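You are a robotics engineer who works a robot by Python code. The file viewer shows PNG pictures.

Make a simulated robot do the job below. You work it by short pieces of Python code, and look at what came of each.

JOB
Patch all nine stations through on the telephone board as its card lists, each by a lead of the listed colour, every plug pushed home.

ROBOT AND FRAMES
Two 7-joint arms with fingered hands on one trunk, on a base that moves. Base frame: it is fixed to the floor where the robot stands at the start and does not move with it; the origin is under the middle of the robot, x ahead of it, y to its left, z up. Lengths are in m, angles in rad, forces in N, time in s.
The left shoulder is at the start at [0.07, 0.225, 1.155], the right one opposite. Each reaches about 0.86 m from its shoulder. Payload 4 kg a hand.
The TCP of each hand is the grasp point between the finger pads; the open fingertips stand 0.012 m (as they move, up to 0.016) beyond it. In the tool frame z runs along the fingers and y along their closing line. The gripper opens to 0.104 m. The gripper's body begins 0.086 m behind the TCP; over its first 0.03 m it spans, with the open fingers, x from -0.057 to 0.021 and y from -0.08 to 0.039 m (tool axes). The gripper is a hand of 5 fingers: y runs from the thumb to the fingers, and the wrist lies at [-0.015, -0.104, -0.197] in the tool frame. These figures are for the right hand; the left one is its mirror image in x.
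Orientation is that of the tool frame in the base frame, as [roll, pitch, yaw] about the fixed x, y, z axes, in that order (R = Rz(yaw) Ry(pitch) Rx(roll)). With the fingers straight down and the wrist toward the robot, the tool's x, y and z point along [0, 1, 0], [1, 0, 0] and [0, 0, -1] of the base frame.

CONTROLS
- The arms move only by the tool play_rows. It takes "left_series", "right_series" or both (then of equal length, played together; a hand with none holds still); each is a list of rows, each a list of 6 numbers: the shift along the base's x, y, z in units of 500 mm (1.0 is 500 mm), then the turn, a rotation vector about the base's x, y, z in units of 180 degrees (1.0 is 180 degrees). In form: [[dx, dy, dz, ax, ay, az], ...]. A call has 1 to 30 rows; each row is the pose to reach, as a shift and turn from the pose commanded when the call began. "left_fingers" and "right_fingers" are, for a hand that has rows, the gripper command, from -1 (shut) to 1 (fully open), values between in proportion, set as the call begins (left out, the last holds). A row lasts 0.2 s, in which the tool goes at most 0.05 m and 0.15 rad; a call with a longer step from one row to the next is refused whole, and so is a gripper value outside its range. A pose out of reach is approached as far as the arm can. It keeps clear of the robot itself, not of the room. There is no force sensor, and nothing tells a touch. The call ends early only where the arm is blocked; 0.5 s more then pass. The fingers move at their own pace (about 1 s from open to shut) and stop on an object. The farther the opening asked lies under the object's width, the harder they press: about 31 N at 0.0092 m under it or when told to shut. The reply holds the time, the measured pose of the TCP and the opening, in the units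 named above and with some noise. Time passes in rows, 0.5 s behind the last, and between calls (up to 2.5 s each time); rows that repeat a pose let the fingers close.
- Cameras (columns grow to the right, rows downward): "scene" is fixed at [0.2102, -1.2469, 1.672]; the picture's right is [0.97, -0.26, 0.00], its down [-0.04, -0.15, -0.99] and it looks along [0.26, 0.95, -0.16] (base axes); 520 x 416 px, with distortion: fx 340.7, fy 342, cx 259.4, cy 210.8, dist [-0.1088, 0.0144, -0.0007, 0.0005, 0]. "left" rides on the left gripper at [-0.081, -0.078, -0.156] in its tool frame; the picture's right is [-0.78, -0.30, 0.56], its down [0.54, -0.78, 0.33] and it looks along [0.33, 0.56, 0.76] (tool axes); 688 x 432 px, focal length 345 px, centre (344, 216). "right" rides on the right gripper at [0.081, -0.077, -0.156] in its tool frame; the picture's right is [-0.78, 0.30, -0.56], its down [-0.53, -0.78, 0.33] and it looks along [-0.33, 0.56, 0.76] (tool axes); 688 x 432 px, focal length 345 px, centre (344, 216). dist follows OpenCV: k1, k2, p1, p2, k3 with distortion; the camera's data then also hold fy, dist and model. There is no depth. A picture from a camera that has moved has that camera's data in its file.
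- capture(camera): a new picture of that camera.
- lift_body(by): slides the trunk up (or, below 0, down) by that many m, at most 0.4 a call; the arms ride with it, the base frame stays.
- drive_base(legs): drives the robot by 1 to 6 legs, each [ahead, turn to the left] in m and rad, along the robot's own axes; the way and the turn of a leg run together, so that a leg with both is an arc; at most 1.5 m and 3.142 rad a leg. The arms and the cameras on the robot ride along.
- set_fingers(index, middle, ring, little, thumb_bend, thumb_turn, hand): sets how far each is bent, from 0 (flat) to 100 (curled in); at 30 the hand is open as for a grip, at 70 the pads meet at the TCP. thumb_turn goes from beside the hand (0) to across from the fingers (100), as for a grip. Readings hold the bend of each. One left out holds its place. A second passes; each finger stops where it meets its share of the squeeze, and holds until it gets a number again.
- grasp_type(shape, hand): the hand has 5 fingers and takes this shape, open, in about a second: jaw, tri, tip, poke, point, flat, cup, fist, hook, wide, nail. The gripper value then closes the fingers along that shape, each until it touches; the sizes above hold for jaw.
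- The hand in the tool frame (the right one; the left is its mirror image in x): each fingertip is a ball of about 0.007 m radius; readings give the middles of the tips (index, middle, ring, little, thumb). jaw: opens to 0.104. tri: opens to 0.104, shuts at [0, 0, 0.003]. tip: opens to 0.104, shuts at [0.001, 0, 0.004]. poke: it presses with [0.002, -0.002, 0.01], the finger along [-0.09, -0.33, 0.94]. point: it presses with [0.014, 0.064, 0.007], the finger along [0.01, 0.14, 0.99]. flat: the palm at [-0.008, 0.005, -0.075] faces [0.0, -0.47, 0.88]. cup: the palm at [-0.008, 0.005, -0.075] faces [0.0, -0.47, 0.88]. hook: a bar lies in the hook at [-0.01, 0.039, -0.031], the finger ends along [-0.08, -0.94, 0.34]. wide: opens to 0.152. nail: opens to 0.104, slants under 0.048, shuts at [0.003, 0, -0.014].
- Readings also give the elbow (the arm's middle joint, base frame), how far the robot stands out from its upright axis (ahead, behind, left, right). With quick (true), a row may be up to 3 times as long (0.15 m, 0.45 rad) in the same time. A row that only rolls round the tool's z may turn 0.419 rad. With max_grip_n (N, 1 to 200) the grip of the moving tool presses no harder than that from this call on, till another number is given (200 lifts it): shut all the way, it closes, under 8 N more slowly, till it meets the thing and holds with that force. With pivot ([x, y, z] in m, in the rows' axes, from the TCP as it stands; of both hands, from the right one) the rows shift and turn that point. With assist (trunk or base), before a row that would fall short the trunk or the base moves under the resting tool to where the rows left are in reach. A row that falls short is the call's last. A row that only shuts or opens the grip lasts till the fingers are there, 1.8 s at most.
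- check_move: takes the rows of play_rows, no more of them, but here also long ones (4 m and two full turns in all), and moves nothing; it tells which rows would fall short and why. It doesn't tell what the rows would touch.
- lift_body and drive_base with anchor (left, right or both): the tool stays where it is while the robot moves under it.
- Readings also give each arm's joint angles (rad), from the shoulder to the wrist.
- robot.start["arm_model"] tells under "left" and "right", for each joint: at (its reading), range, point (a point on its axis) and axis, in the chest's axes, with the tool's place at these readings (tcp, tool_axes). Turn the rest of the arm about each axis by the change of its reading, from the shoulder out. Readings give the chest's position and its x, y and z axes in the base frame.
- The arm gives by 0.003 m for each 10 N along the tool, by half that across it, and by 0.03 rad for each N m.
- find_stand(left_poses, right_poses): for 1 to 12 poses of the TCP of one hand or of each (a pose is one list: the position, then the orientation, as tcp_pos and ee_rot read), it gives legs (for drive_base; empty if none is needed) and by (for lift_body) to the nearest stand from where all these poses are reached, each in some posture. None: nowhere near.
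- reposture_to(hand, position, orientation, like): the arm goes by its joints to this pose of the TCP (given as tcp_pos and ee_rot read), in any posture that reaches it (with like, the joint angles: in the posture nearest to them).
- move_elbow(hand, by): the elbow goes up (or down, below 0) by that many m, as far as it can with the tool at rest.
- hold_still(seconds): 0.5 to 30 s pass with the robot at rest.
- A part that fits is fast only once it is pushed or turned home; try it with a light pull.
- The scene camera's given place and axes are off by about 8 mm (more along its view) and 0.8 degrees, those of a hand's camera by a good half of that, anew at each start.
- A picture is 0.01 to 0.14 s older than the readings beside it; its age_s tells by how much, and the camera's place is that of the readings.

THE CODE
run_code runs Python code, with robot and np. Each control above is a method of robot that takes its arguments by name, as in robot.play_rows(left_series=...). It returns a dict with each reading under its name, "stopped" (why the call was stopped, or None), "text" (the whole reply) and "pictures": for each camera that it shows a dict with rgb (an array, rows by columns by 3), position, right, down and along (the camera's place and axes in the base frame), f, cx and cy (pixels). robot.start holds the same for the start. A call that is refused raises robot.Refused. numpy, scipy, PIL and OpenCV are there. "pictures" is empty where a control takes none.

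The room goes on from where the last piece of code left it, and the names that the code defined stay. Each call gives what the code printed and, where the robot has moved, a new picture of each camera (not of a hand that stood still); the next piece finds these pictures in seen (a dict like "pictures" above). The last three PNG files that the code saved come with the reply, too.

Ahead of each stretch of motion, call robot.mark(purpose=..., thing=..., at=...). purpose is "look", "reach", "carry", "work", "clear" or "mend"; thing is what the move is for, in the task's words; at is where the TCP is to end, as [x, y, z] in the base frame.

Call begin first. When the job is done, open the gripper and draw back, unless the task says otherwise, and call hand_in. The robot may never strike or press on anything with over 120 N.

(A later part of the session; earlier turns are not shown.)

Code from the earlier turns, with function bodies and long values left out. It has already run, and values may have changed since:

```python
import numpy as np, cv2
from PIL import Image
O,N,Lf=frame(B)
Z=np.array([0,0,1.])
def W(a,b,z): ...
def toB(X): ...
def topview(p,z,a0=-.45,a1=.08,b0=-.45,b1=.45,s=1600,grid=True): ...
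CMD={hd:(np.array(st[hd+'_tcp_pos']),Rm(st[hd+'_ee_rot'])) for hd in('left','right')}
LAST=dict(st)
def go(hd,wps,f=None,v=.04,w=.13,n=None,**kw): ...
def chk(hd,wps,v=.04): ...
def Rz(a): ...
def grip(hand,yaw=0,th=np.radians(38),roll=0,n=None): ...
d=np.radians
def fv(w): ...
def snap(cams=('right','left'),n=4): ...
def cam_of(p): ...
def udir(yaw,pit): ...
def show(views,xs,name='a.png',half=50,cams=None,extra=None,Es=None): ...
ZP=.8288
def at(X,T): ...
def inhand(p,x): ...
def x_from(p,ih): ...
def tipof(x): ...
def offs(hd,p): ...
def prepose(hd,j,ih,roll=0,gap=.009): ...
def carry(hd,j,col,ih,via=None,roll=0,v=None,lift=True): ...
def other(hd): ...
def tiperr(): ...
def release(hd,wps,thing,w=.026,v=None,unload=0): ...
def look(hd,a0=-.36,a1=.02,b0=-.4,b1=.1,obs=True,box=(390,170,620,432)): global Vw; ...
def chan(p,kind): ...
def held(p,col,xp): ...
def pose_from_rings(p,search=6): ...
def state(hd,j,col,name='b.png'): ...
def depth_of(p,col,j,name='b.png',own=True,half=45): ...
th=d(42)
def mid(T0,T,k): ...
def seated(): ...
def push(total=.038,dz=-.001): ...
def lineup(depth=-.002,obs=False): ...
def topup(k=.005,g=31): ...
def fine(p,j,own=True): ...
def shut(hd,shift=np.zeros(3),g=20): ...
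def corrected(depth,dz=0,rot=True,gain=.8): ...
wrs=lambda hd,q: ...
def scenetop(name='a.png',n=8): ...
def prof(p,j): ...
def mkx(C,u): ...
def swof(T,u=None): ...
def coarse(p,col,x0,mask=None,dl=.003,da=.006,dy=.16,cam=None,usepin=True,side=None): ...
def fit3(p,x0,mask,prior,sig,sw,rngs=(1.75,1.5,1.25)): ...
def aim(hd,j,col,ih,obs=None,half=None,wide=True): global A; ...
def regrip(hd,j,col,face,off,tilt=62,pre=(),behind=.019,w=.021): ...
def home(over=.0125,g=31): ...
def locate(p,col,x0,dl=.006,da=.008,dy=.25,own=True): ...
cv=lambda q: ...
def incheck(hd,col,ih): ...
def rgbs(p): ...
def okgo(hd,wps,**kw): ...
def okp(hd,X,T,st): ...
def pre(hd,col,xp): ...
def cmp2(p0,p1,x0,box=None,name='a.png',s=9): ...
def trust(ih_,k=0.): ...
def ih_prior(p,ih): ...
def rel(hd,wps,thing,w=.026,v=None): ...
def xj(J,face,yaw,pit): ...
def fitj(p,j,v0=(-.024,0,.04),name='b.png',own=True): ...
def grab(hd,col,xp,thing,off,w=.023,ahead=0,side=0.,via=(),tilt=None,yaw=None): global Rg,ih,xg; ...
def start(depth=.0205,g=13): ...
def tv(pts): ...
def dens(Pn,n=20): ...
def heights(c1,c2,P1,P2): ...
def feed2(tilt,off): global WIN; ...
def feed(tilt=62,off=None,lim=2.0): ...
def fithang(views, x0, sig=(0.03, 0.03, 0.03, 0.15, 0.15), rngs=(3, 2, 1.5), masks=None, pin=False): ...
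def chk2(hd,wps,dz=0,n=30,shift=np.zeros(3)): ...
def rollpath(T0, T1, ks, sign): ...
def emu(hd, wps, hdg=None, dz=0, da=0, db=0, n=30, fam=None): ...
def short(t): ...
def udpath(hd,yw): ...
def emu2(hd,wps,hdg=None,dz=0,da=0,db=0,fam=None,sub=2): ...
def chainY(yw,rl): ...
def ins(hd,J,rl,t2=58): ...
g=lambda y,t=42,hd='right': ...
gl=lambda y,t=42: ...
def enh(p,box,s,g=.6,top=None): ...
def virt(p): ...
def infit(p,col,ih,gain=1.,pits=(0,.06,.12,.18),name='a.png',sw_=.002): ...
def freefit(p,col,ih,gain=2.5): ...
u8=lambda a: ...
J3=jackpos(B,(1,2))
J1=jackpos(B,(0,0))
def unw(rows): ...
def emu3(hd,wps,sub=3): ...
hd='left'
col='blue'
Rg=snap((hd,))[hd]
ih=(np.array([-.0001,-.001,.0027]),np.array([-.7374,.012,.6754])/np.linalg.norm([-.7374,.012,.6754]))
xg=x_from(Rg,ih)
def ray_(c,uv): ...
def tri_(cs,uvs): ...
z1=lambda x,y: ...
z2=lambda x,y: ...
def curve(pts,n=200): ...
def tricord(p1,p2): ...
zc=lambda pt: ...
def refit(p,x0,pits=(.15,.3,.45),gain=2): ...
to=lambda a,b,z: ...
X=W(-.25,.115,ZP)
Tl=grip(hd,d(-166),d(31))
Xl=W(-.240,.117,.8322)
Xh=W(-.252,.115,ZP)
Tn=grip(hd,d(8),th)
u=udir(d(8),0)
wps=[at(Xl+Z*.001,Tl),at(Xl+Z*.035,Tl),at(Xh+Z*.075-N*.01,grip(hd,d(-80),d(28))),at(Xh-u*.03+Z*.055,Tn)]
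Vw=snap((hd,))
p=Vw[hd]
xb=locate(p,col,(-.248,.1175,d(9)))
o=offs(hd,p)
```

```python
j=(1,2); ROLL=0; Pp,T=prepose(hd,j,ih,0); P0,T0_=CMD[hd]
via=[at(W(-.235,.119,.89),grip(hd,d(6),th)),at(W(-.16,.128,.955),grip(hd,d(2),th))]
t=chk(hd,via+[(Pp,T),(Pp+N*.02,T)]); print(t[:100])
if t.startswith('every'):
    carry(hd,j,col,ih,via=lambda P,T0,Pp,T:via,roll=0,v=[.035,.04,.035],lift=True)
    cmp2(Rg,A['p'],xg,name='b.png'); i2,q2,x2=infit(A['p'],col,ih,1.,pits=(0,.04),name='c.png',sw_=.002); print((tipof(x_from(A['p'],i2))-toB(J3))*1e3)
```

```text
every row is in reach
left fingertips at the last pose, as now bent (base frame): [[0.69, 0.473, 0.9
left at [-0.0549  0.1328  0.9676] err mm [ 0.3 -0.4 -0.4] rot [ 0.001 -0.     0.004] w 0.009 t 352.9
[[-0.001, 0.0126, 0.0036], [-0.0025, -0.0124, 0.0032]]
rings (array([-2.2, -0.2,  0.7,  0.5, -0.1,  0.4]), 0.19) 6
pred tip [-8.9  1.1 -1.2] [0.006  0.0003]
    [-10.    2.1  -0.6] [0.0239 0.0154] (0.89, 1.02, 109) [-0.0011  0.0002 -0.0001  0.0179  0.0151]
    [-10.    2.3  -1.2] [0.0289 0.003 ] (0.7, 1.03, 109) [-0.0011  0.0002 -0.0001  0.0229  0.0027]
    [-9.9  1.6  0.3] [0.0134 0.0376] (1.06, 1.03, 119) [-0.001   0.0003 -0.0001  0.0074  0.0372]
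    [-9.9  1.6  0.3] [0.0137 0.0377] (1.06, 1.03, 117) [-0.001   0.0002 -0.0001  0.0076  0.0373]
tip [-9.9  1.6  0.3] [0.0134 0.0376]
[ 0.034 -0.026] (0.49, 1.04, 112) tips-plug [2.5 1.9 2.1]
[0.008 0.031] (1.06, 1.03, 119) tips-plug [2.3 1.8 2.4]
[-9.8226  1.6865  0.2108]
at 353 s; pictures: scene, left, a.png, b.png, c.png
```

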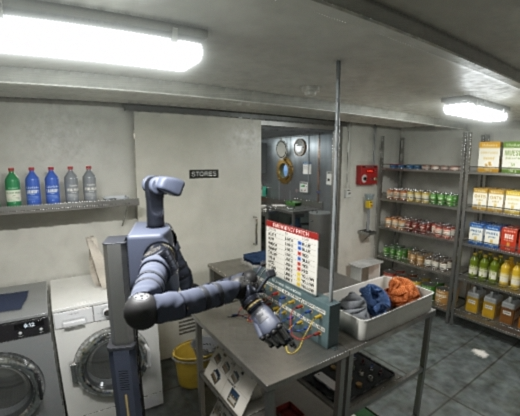

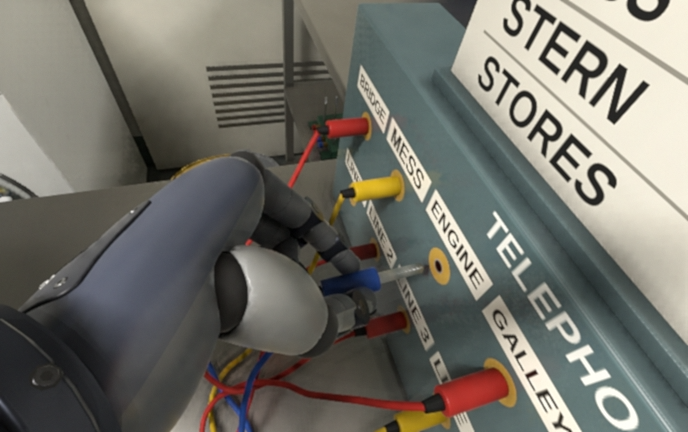

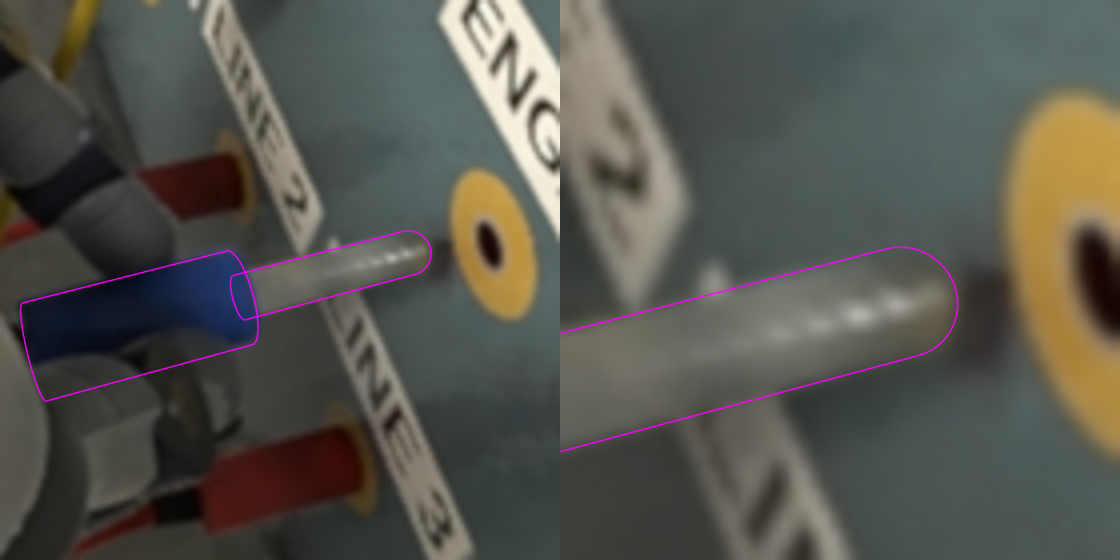

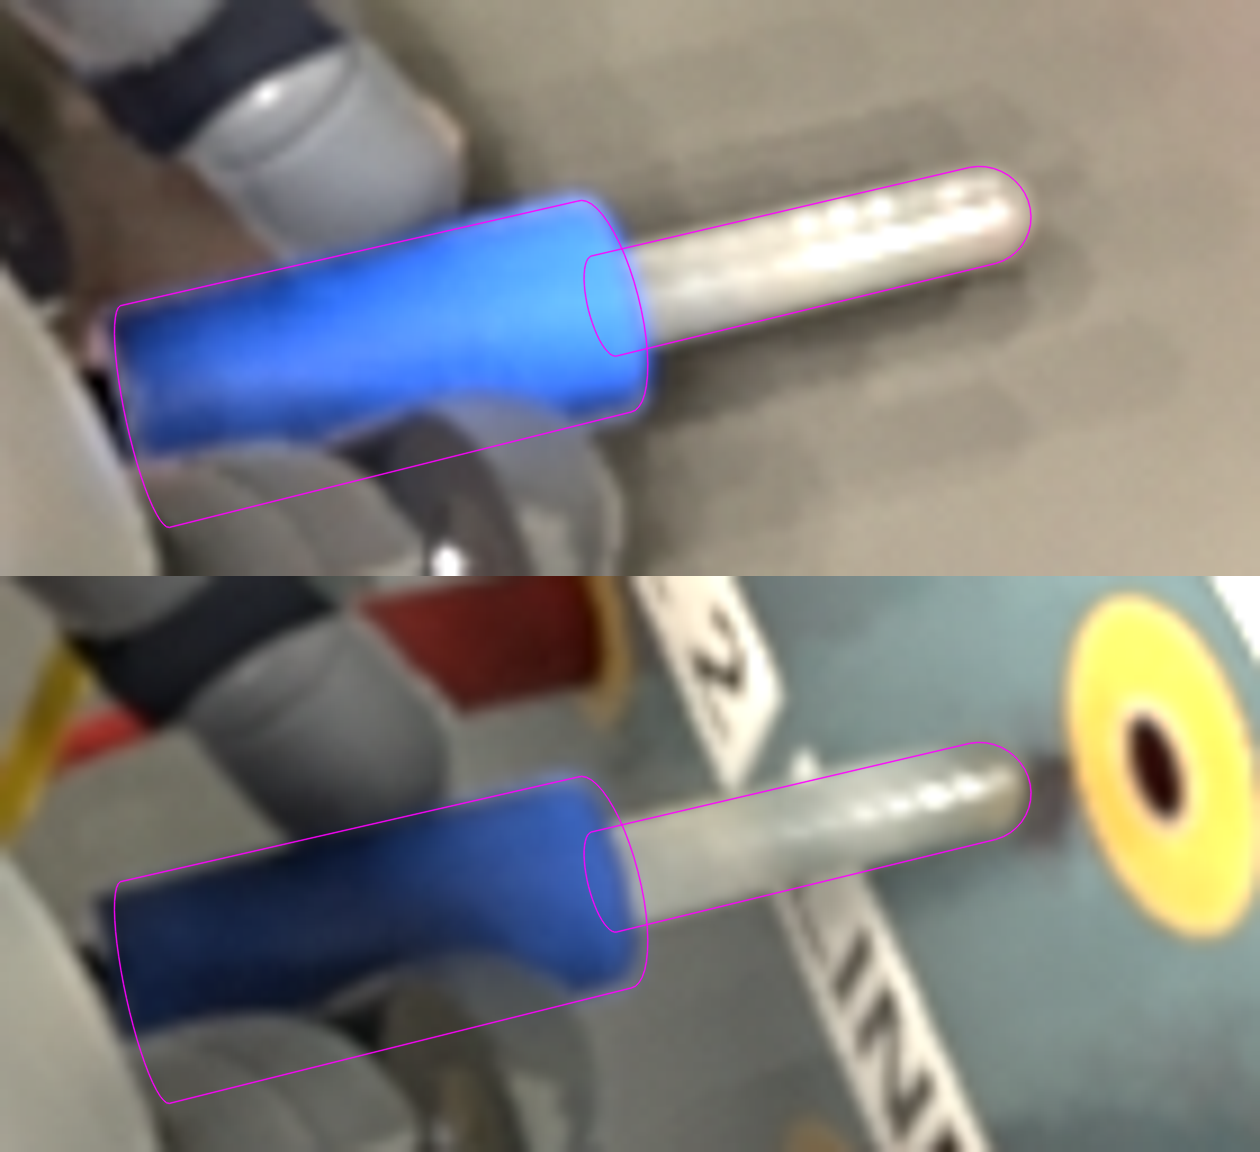

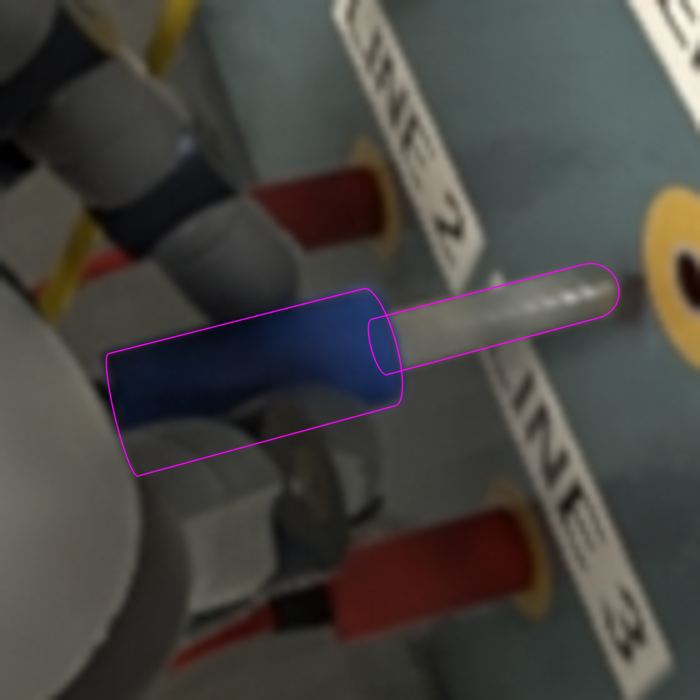

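```python
lineup(); print(A['p']['tips'][[0,4]])
if np.linalg.norm(tiperr()[1:])<1.8:
    WIN=(-.026,-.006); fc=start(depth=.0185,g=10); v=fitj(A['pin'],j,(fc/1e3,0,.02),name='c.png'); print(fc,A['lag'])
```

```text
left at [-0.0477  0.1326  0.9672] err mm [-0.5  0.2 -2. ] rot [-0.002  0.003  0.   ] w 0.0093 t 353.8
rings (array([-2.1, -0. ,  0.5,  0.4, -0.1,  0.8]), 0.24) 5
pred tip [-2.8 -0.5 -1.4] [-0.0036 -0.    ]
    [-3.2  0.1 -3.8] [ 0.0093 -0.0476] (1.08, 0.76, 107) [-0.0003  0.     -0.0003  0.0133 -0.0474]
    [-3.1 -0.6 -2. ] [-0.0072 -0.0083] (0.84, 0.76, 111) [-0.0002 -0.     -0.0003 -0.0036 -0.0083]
    [-3.1 -0.8 -1.7] [-0.0103 -0.0028] (0.88, 0.75, 112) [-0.0002 -0.     -0.0003 -0.0067 -0.0029]
tip [-3.2  0.1 -3.8] [ 0.0093 -0.0476]
[[-0.001   0.0126  0.0036]
 [-0.0013 -0.0119  0.0027]]
at 354 s; pictures: scene, left, a.png
```

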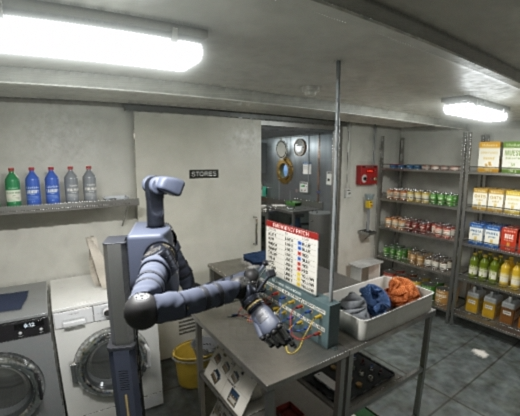

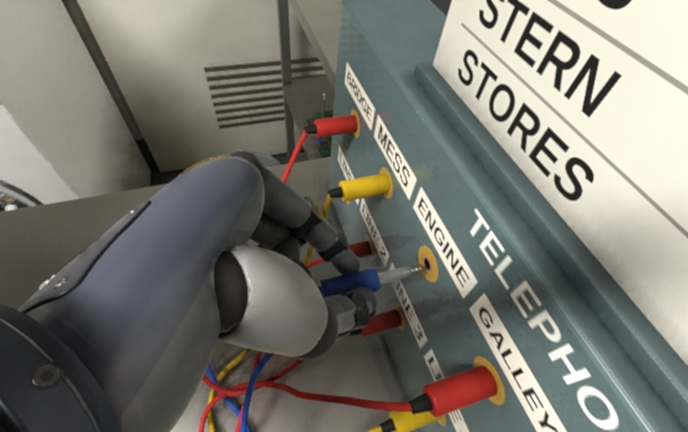

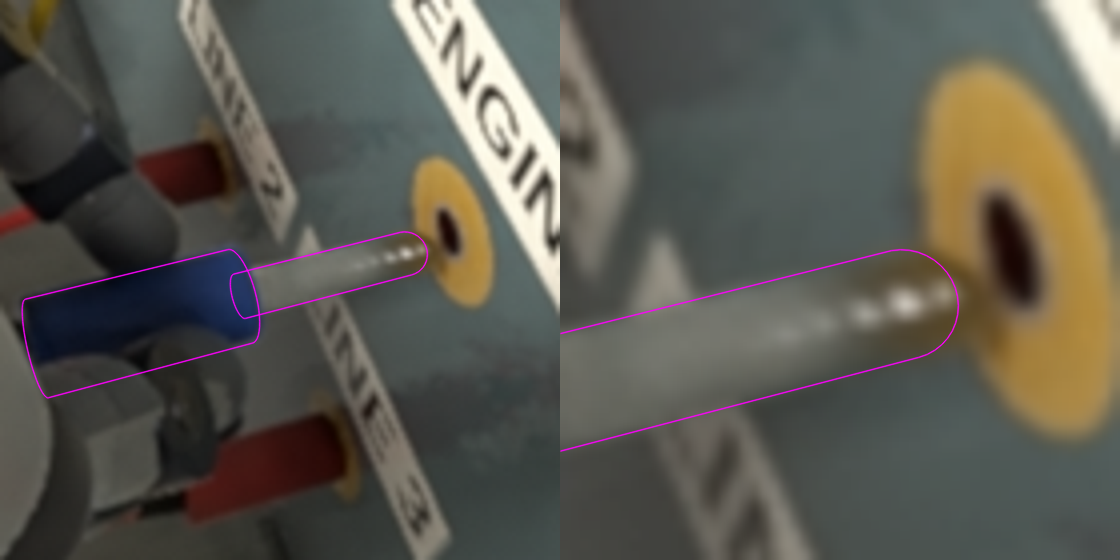

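```python
A['x']=A['cands'][1]*.8+A['cands'][0]*.2; A['ih']=inhand(A['p'],A['x']); print(tiperr())
P,T=corrected(-.0015,gain=.9); go(hd,[(P,T)],n=1); aim(hd,j,col,A['ih'],wide=False); print(A['p']['tips'][[0,4]])
c_=np.array([(tipof(x)-toB(J3))*1e3 for x in A['cands']])
if np.linalg.norm(tiperr()[1:])<1.5 and np.abs(c_[:,1:]).max()<2:
    WIN=(-.026,-.006); fc=start(depth=.0185,g=10); v=fitj(A['pin'],j,(fc/1e3,0,.02),name='c.png'); print(fc,A['lag'])
```

```text
[-3.0689 -0.4856 -2.3598]
left at [-0.0466  0.1332  0.9705] err mm [-0.8  0.6 -0.2] rot [ 0.001  0.005 -0.005] w 0.0093 t 354.4
rings (array([-1.5,  0.2,  1. ,  0.4,  0.2,  1.3]), 0.22) 4
pred tip [-1.3  0.1  0.8] [-0.0055 -0.0019]
    [-1.3  0.7 -0.7] [ 0.0063 -0.0291] (1.16, 0.79, 108) [ 0.0001  0.0001 -0.0003  0.0119 -0.0272]
    [-1.2 -0.3  1.7] [-0.0172  0.0235] (1.51, 0.81, 107) [ 0.0001  0.0001 -0.0002 -0.0119  0.0254]
    [-1.2 -0.3  1.7] [-0.0169  0.0225] (1.5, 0.81, 107) [ 0.0001  0.0001 -0.0002 -0.0115  0.0244]
tip [-1.2 -0.3  1.7] [-0.0172  0.0235]
[[-0.001   0.0126  0.0036]
 [-0.0013 -0.0119  0.0027]]
at 354 s; pictures: scene, a.png
```

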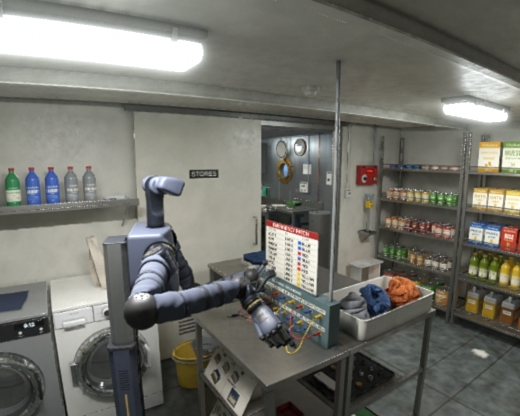

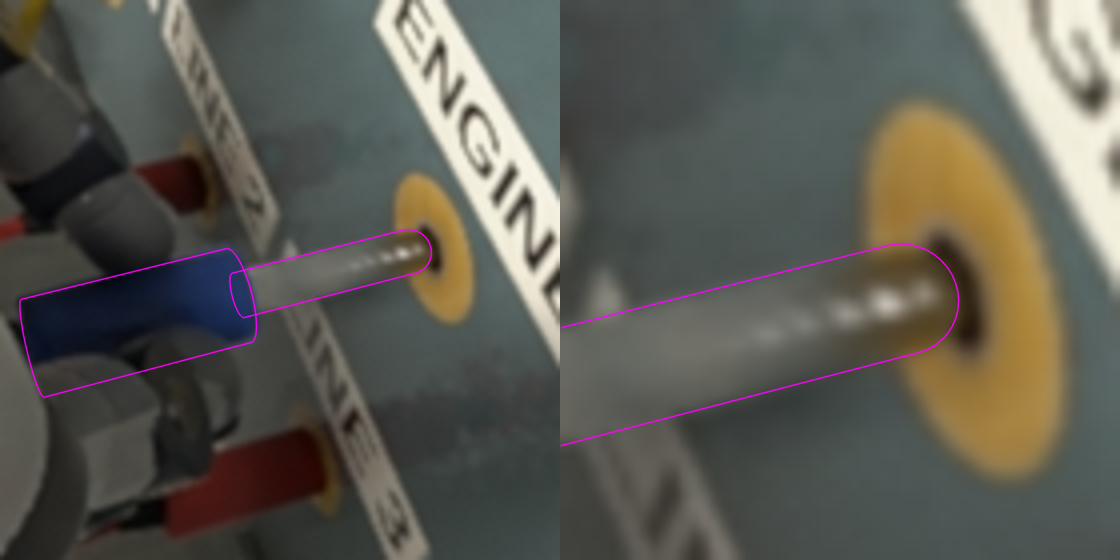

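```python
A['x']=A['cands'][1]*.6+A['cands'][0]*.4; A['ih']=inhand(A['p'],A['x']); print(tiperr())
WIN=(-.026,-.006); fc=start(depth=.0185,g=10); v=fitj(A['pin'],j,(fc/1e3,0,.02),name='c.png'); print(fc,A['lag'])
```

```text
[-1.2131  0.0828  0.7542]
left at [-0.0275  0.1323  0.9694] err mm [-1.5  0.   0.4] rot [ 0.002  0.003 -0.   ] w 0.0073 t 355.9
[[-0.001, 0.0126, 0.0036], [-0.0007, -0.0116, 0.0032]]
rings 5 0.24 tips [[-27.0, 13.6, 1.9], [-27.6, -10.6, 1.9]] cmd-true [ 4.2 -0.5 -0.8] face [-16.     2.07]
fitj [-0.016   0.0172 -0.0148  0.0065  0.0304] 50
-16.0 0.004154016183466397
at 356 s; pictures: scene, left, b.png, c.png
```

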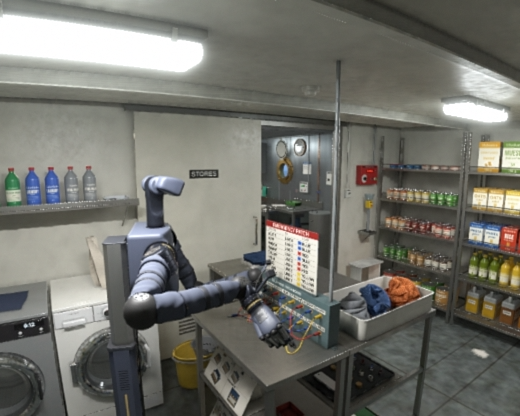

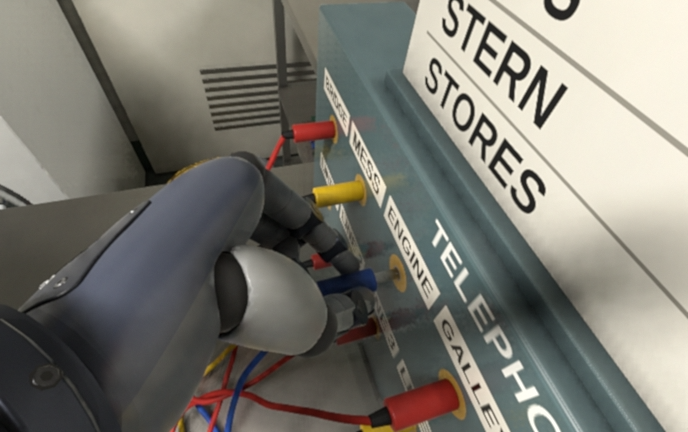

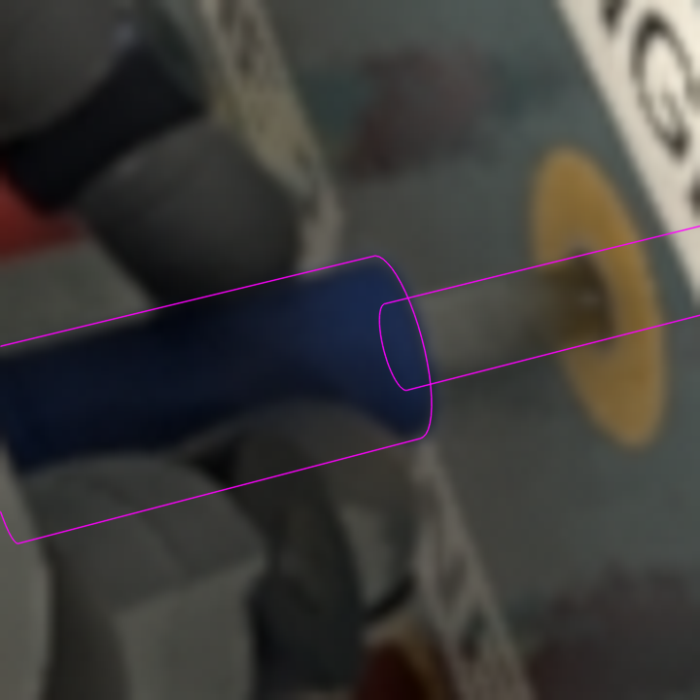

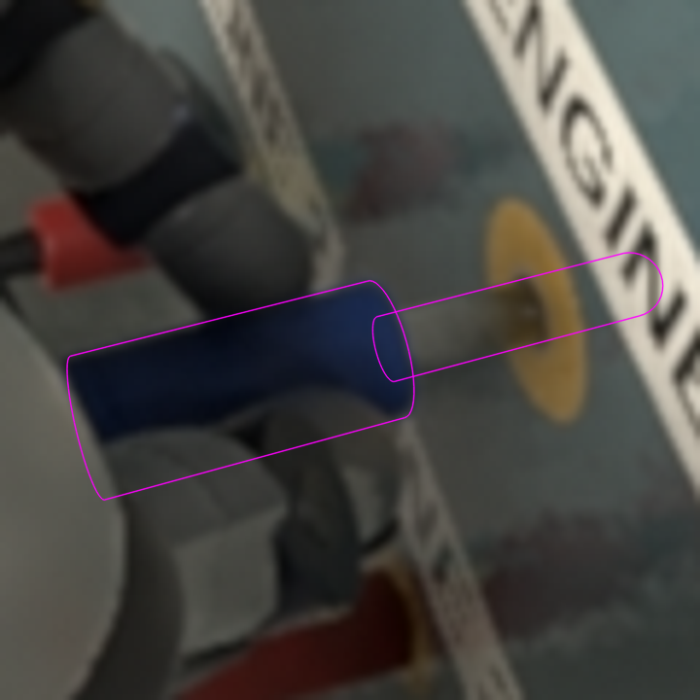

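```python
P,T=CMD[hd]; Tn=grip(hd,0,d(61),0)
print(chk(hd,[(P-N*.003,T),at(J3-N*.035,Tn),at(J3-N*.005,Tn)])[:60])
WIN=(-.024,-.010)
regrip(hd,j,col,-.016,-Lf*.0006+Z*.0002-N*.0006,pre=[(P-N*.003,T)],tilt=61); v=fitj(A['preg'],j,(A['face']/1e3,0,.02),name='a.png')
```

```text
every row is in reach
left fingertips at the last pose, as n
left at [-0.0371  0.1323  0.9649] err mm [ 0.4 -0.6 -1.3] rot [ 0.003 -0.003 -0.001] w 0.0202 t 357.0
regrip rings 5 tips [[-36.5, 19.9, -2.6], [-36.7, -16.9, -1.3]] face (-16.2, 1.74)
fitj [-0.0158  0.0033  0.0138  0.007   0.0308] 75
at 357 s; pictures: scene, left, c.png, a.png
```

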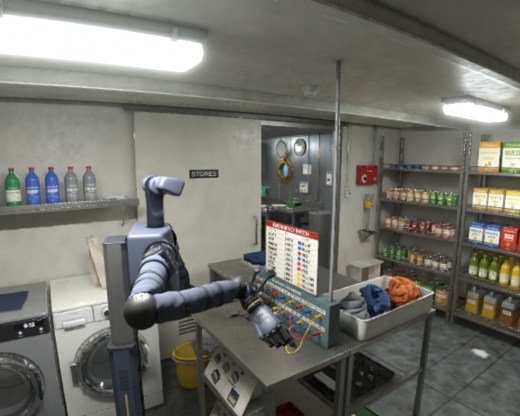

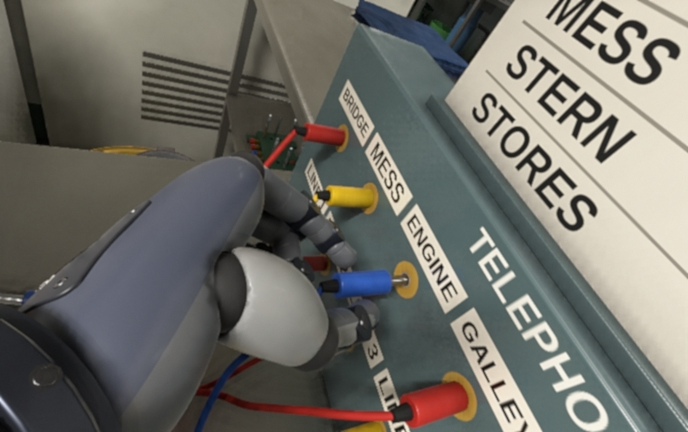

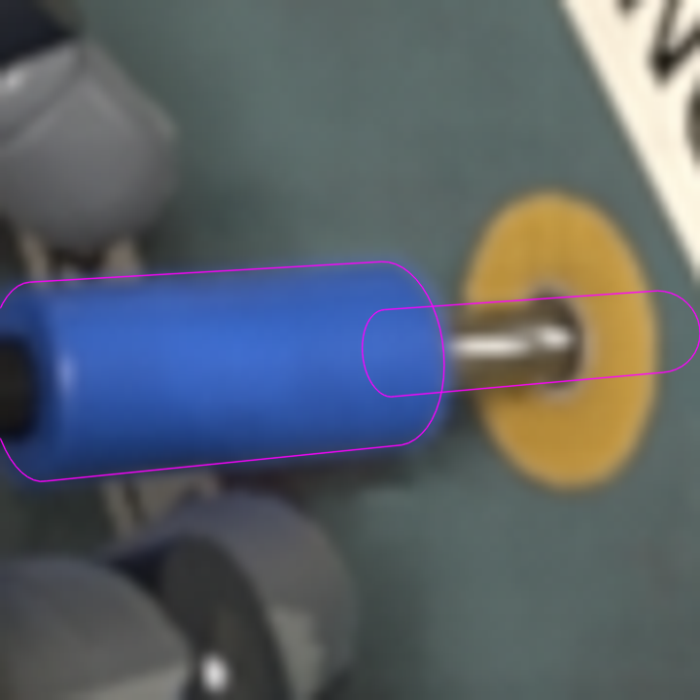

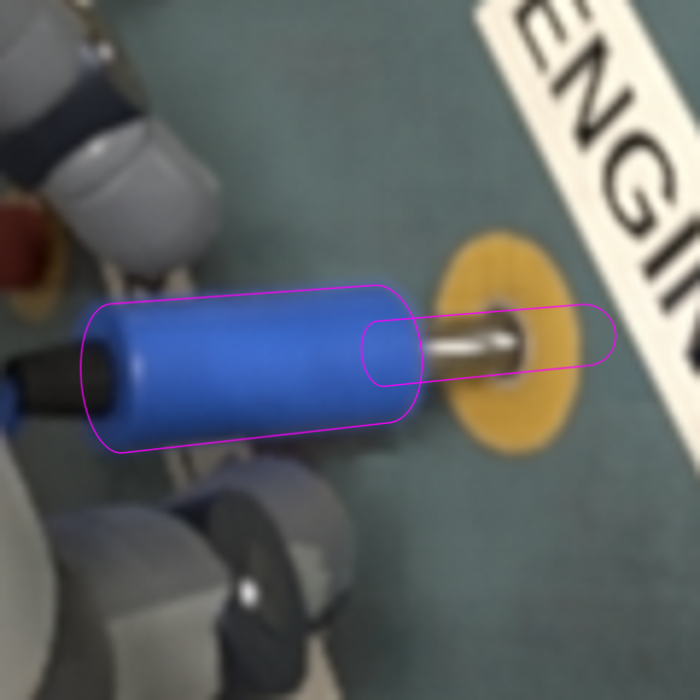

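```python
A['face']=-16.0; WIN=(-.012,.0005); A['tp']=A['tp']+[0,-.0018,0]; home()
```

```text
left at [-0.0197  0.1329  0.9678] err mm [-10.3  -0.2   2.9] rot [-0.    -0.     0.004] w 0.0059 t 359.5
rings 4 0.13 tips [[-17.3, 11.7, 1.0], [-20.2, -8.8, -0.2]] cmd-true [12.1 -0.6 -2.9] face [-0.8   4.19]
fine (array([ -0.59, -31.5 ,   6.71,   0.  ,   0.  ]), 70)
at 359 s; pictures: scene, right, left, b.png
```

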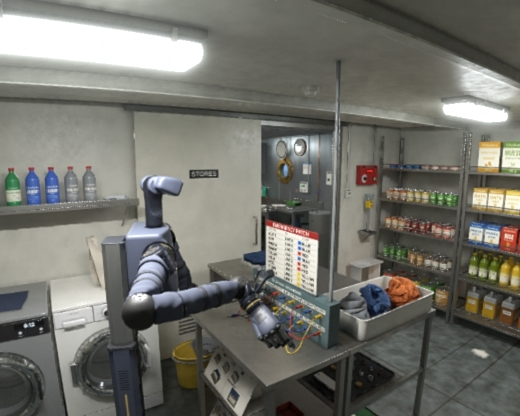

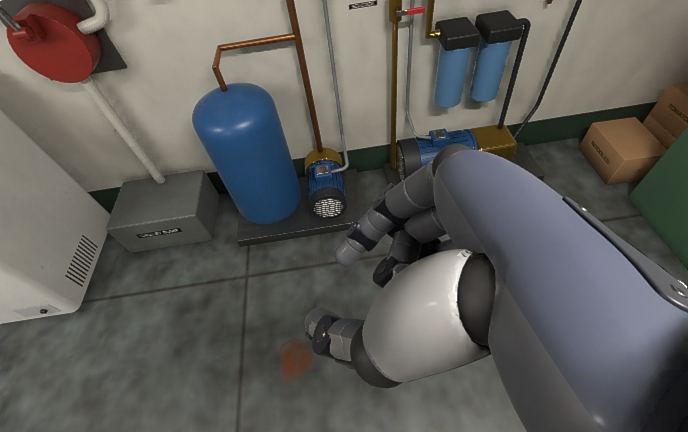

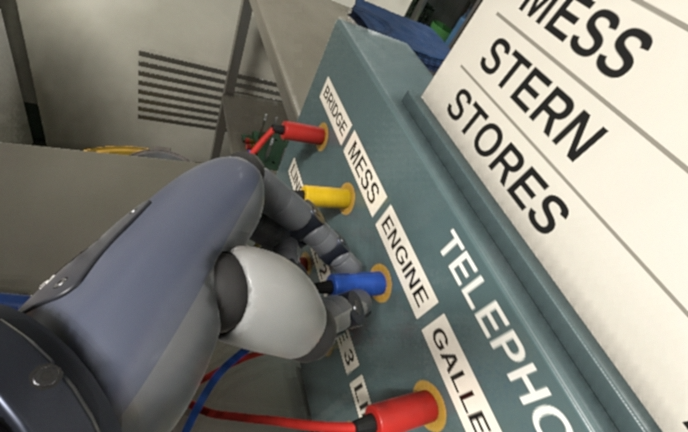

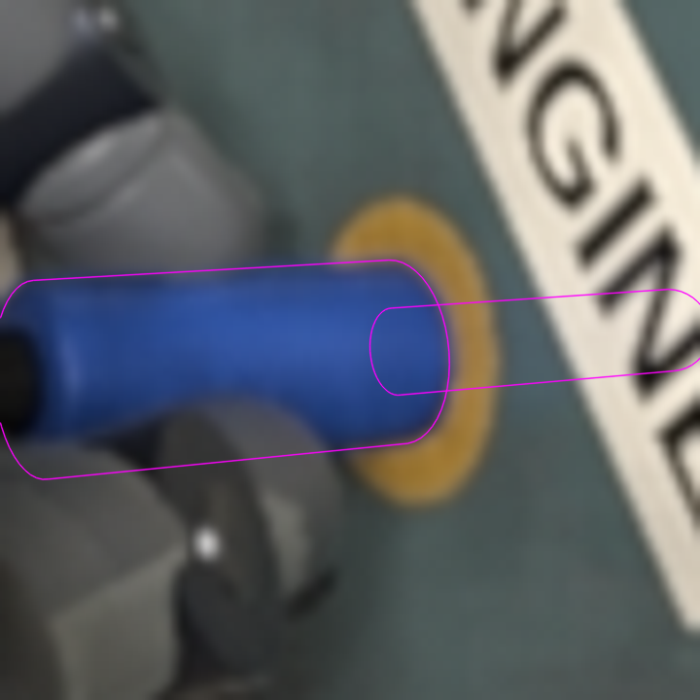

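```python
P,T=CMD[hd]; X1=W(-.189,.206,ZP); Tr=grip(hd,d(-9),d(22))
wps=[(P-N*.09+Z*.035,grip(hd,d(-3),d(48))),at(W(-.225,.185,.95),grip(hd,d(-7),d(30))),at(W(-.245,.205,.885),Tr)]
Xl=W(-.222,.265,.8305); Tl=grip(hd,d(-172),d(22)); X=W(-.225,.265,ZP); Tq=grip(hd,d(8),th)
print(emu3(hd,wps+[at(X1,Tr),at(W(-.225,.23,.86),grip(hd,d(-90),d(22))),at(Xl,Tl),at(X+Z*.06,grip(hd,d(-80),d(30))),at(X+Z*.04,Tq),at(X,Tq),at(J1-N*.12,grip(hd,0,th)),at(J1-N*.025,grip(hd,0,th)),at(J1-N*.005,grip(hd,0,d(58)))],sub=2))
rel(hd,wps,'the blue plug in ENGINE',w=.022,v=[.03,.04,.035])
Vw=snap((hd,),n=6); p=Vw[hd]; print(pose_from_rings(p)[1:],len(p['rings']))
Image.fromarray(topview(cam_of(p),ZP,a0=-.3,a1=.02,b0=0,b1=.38,s=2800)).save('b.png')
```

```text
every row is in reach
left at [-0.0213  0.1321  0.9678] err mm [-2.7 -1.   2.3] rot [-0.001 -0.001  0.001] w 0.0052 t 360.0
left at [-0.2458  0.206   0.8878] err mm [ 0.4  0.3 -0.4] rot [ 0.002 -0.007 -0.001] w 0.022 t 362.4
(array([-1.2,  0.3,  1.3, -0.5, -1. , -0.2]), 0.06) 1
at 362 s; pictures: scene, right, left, b.png
```

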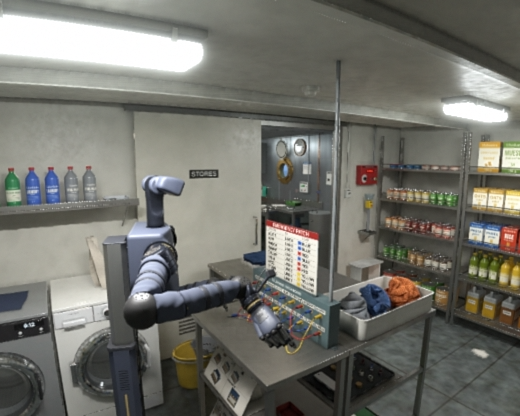

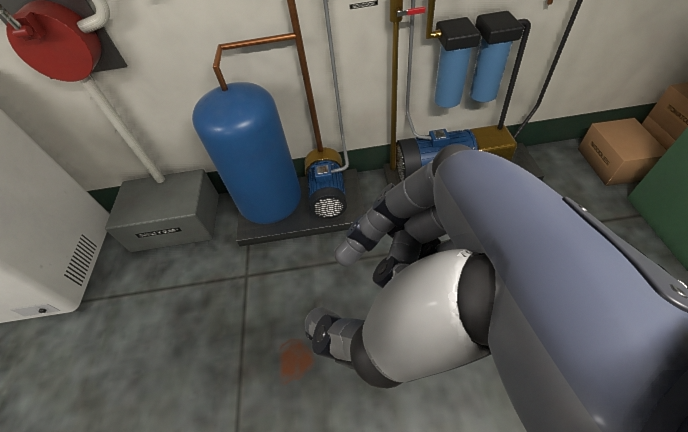

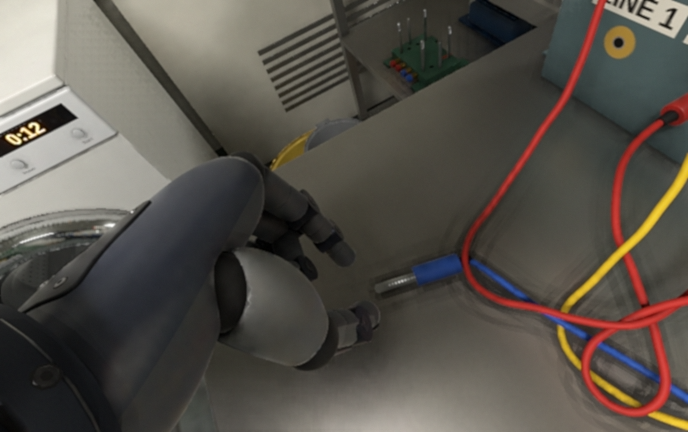

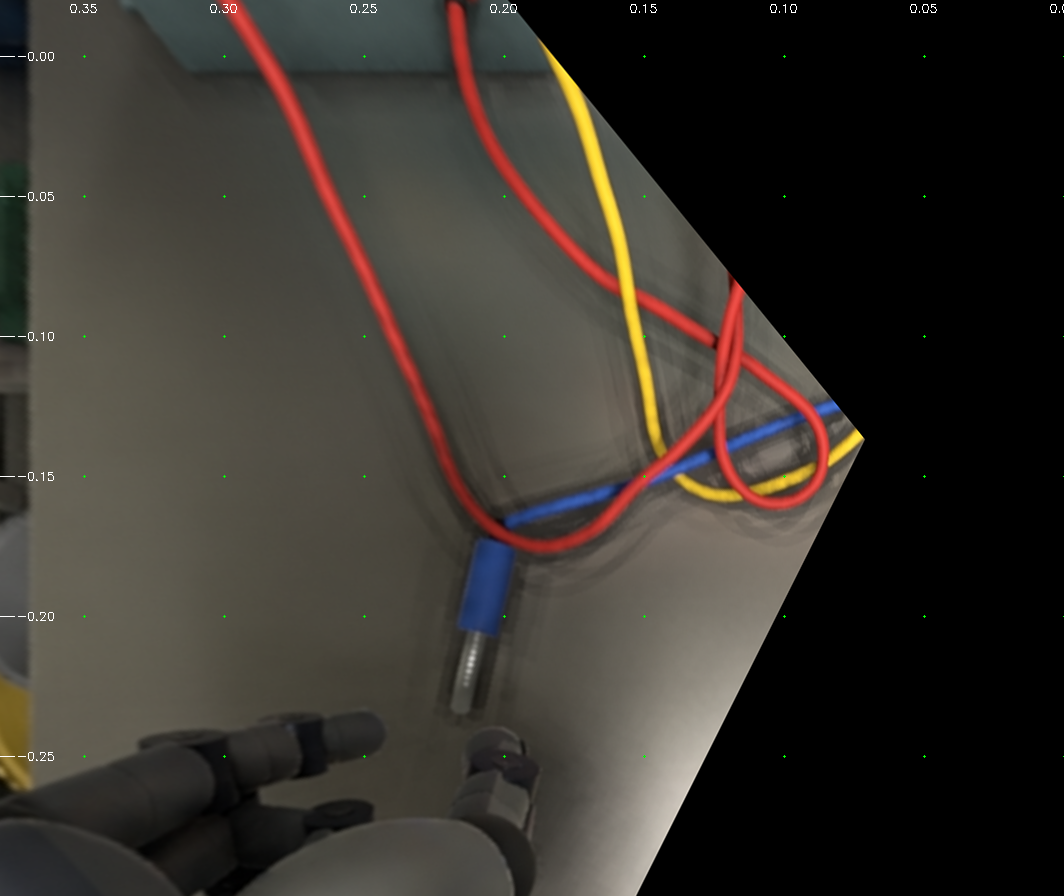

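```python
xb=locate(p,col,(-.19,.2065,d(170))); o=offs(hd,p); print(np.array([o[0]@N,o[0]@Lf,o[0][2]])*1e3)
u=udir(xb[3],0); Tr=grip(hd,xb[3]-np.pi,d(22)); sl=np.cross(Z,-u)
X=W(xb[0],xb[1],ZP-.0006)+u*.002+sl*.0018-(-N*.0006+Z*.0008)
robot.mark(purpose='reach',thing='the blue plug for LINE 1',at=at(X,Tr)[0].tolist())
okgo(hd,[at(X+Z*.026+u*.014,Tr),at(X+Z*.007+u*.001,Tr),at(X,Tr)],v=[.03,.014,.006])
x_,tp,u,s_=pre(hd,col,xb); print(LAST['left_fingertips'][0],LAST['left_fingertips'][4])
```

```text
lying [-0.1901  0.206   0.8295  2.9231  0.0137] [(107, 66)]
[-1.0469  0.3899 -1.0049]
left at [-0.1923  0.2101  0.8321] err mm [-0.   1.2  1.5] rot [-0.001 -0.006  0.001] w 0.022 t 363.7
rings 0 plug [-0.189   0.2052  0.8292  2.9326  0.0027] [(88, 0)] tips(along,left,up) [[2.5, -21.2, 1.1], [2.1, 15.5, 1.6]] off [-0.1  0.6  2.4]
[-0.0004, 0.0178, 0.0036] [-0.001, -0.0189, 0.0033]
at 364 s; pictures: scene, left, a.png, c.png
```

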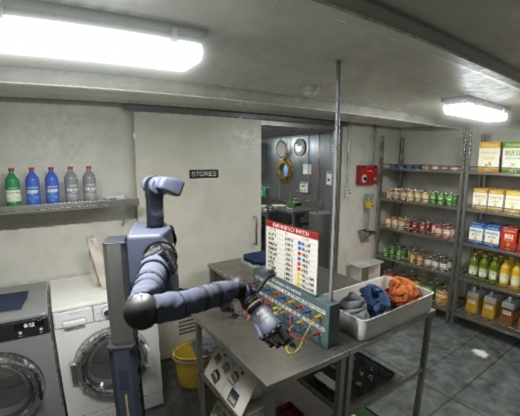

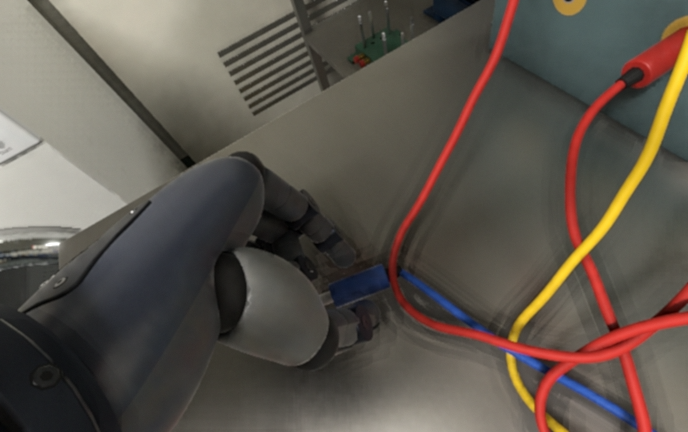

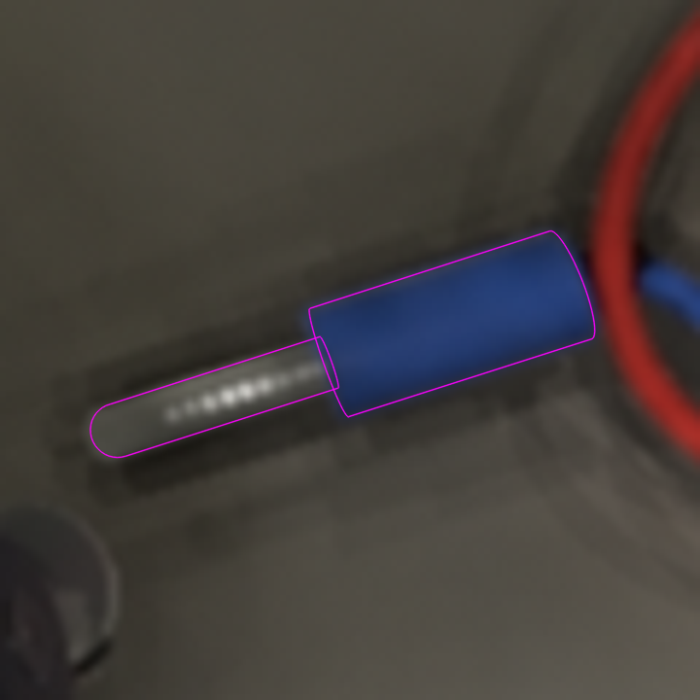

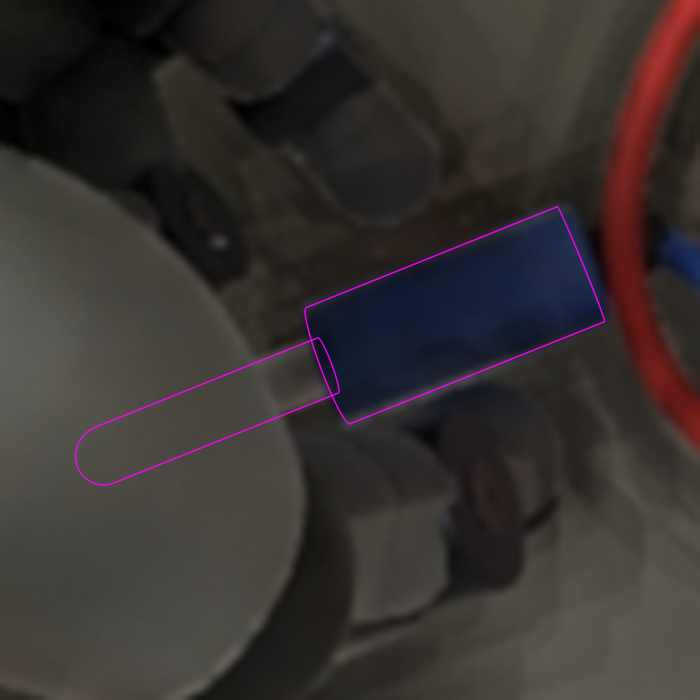

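```python
shut(hd,s_*.0006,g=9); Rg=snap((hd,))[hd]; pose_from_rings(Rg); ihr=held(Rg,col,x_)
gap=LAST['left_fingertips'][0][1]-LAST['left_fingertips'][4][1]; print(gap)
if gap>.022:
    P,T=CMD[hd]; Xl=W(-.218,.267,.8308); Tl=grip(hd,d(-172),d(22))
    wps=[(P+Z*.005+u*.004,T),(P+Z*.014+u*.03,T),at(W(-.232,.24,.853),grip(hd,d(-90),d(18))),at(Xl+Z*.016,grip(hd,d(-165),d(21))),at(Xl+Z*.004,Tl)]
    robot.mark(purpose='carry',thing='the blue plug for LINE 1',at=at(Xl,Tl)[0].tolist())
    r=okgo(hd,wps,v=[.007,.016,.03,.03,.012],w=.145,max_grip_n=8); print(np.array(r[hd+'_fingertips'])[[0,4]])
    p=snap((hd,))[hd]; pose_from_rings(p); xl=x_from(p,ihr); print(xl); show([p],[xl],'a.png',half=[90])
    Image.fromarray(topview(cam_of(p),.83,a0=-.36,a1=-.05,b0=0.05,b1=.38,s=2800)).save('b.png')
```

```text
left at [-0.1935  0.208   0.8327] err mm [-1.1 -0.4  2.1] rot [-0.001 -0.006  0.001] w 0.0095 t 365.4
[[-0.0011, 0.0108, 0.0038], [-0.0009, -0.0116, 0.0034]]
held [-0.188   0.2048  0.8289  2.9632  0.0203] [(83, 0)] ih (array([-0.0033, -0.0021,  0.0056]), array([ 0.9161, -0.0392, -0.3991])) tips-plug (along,left,up) mm 2.9 -1.8 1.0
0.0224
left at [-0.2158  0.2661  0.8385] err mm [ 0.8 -0.6  0.5] rot [-0.003  0.005  0.002] w 0.0094 t 370.8
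[[-0.0007  0.0118  0.0044]
 [-0.0021 -0.0121  0.0032]]
[-0.2228  0.2658  0.8353  0.1806  0.0209]
at 371 s; pictures: scene, left, c.png, a.png, b.png
```

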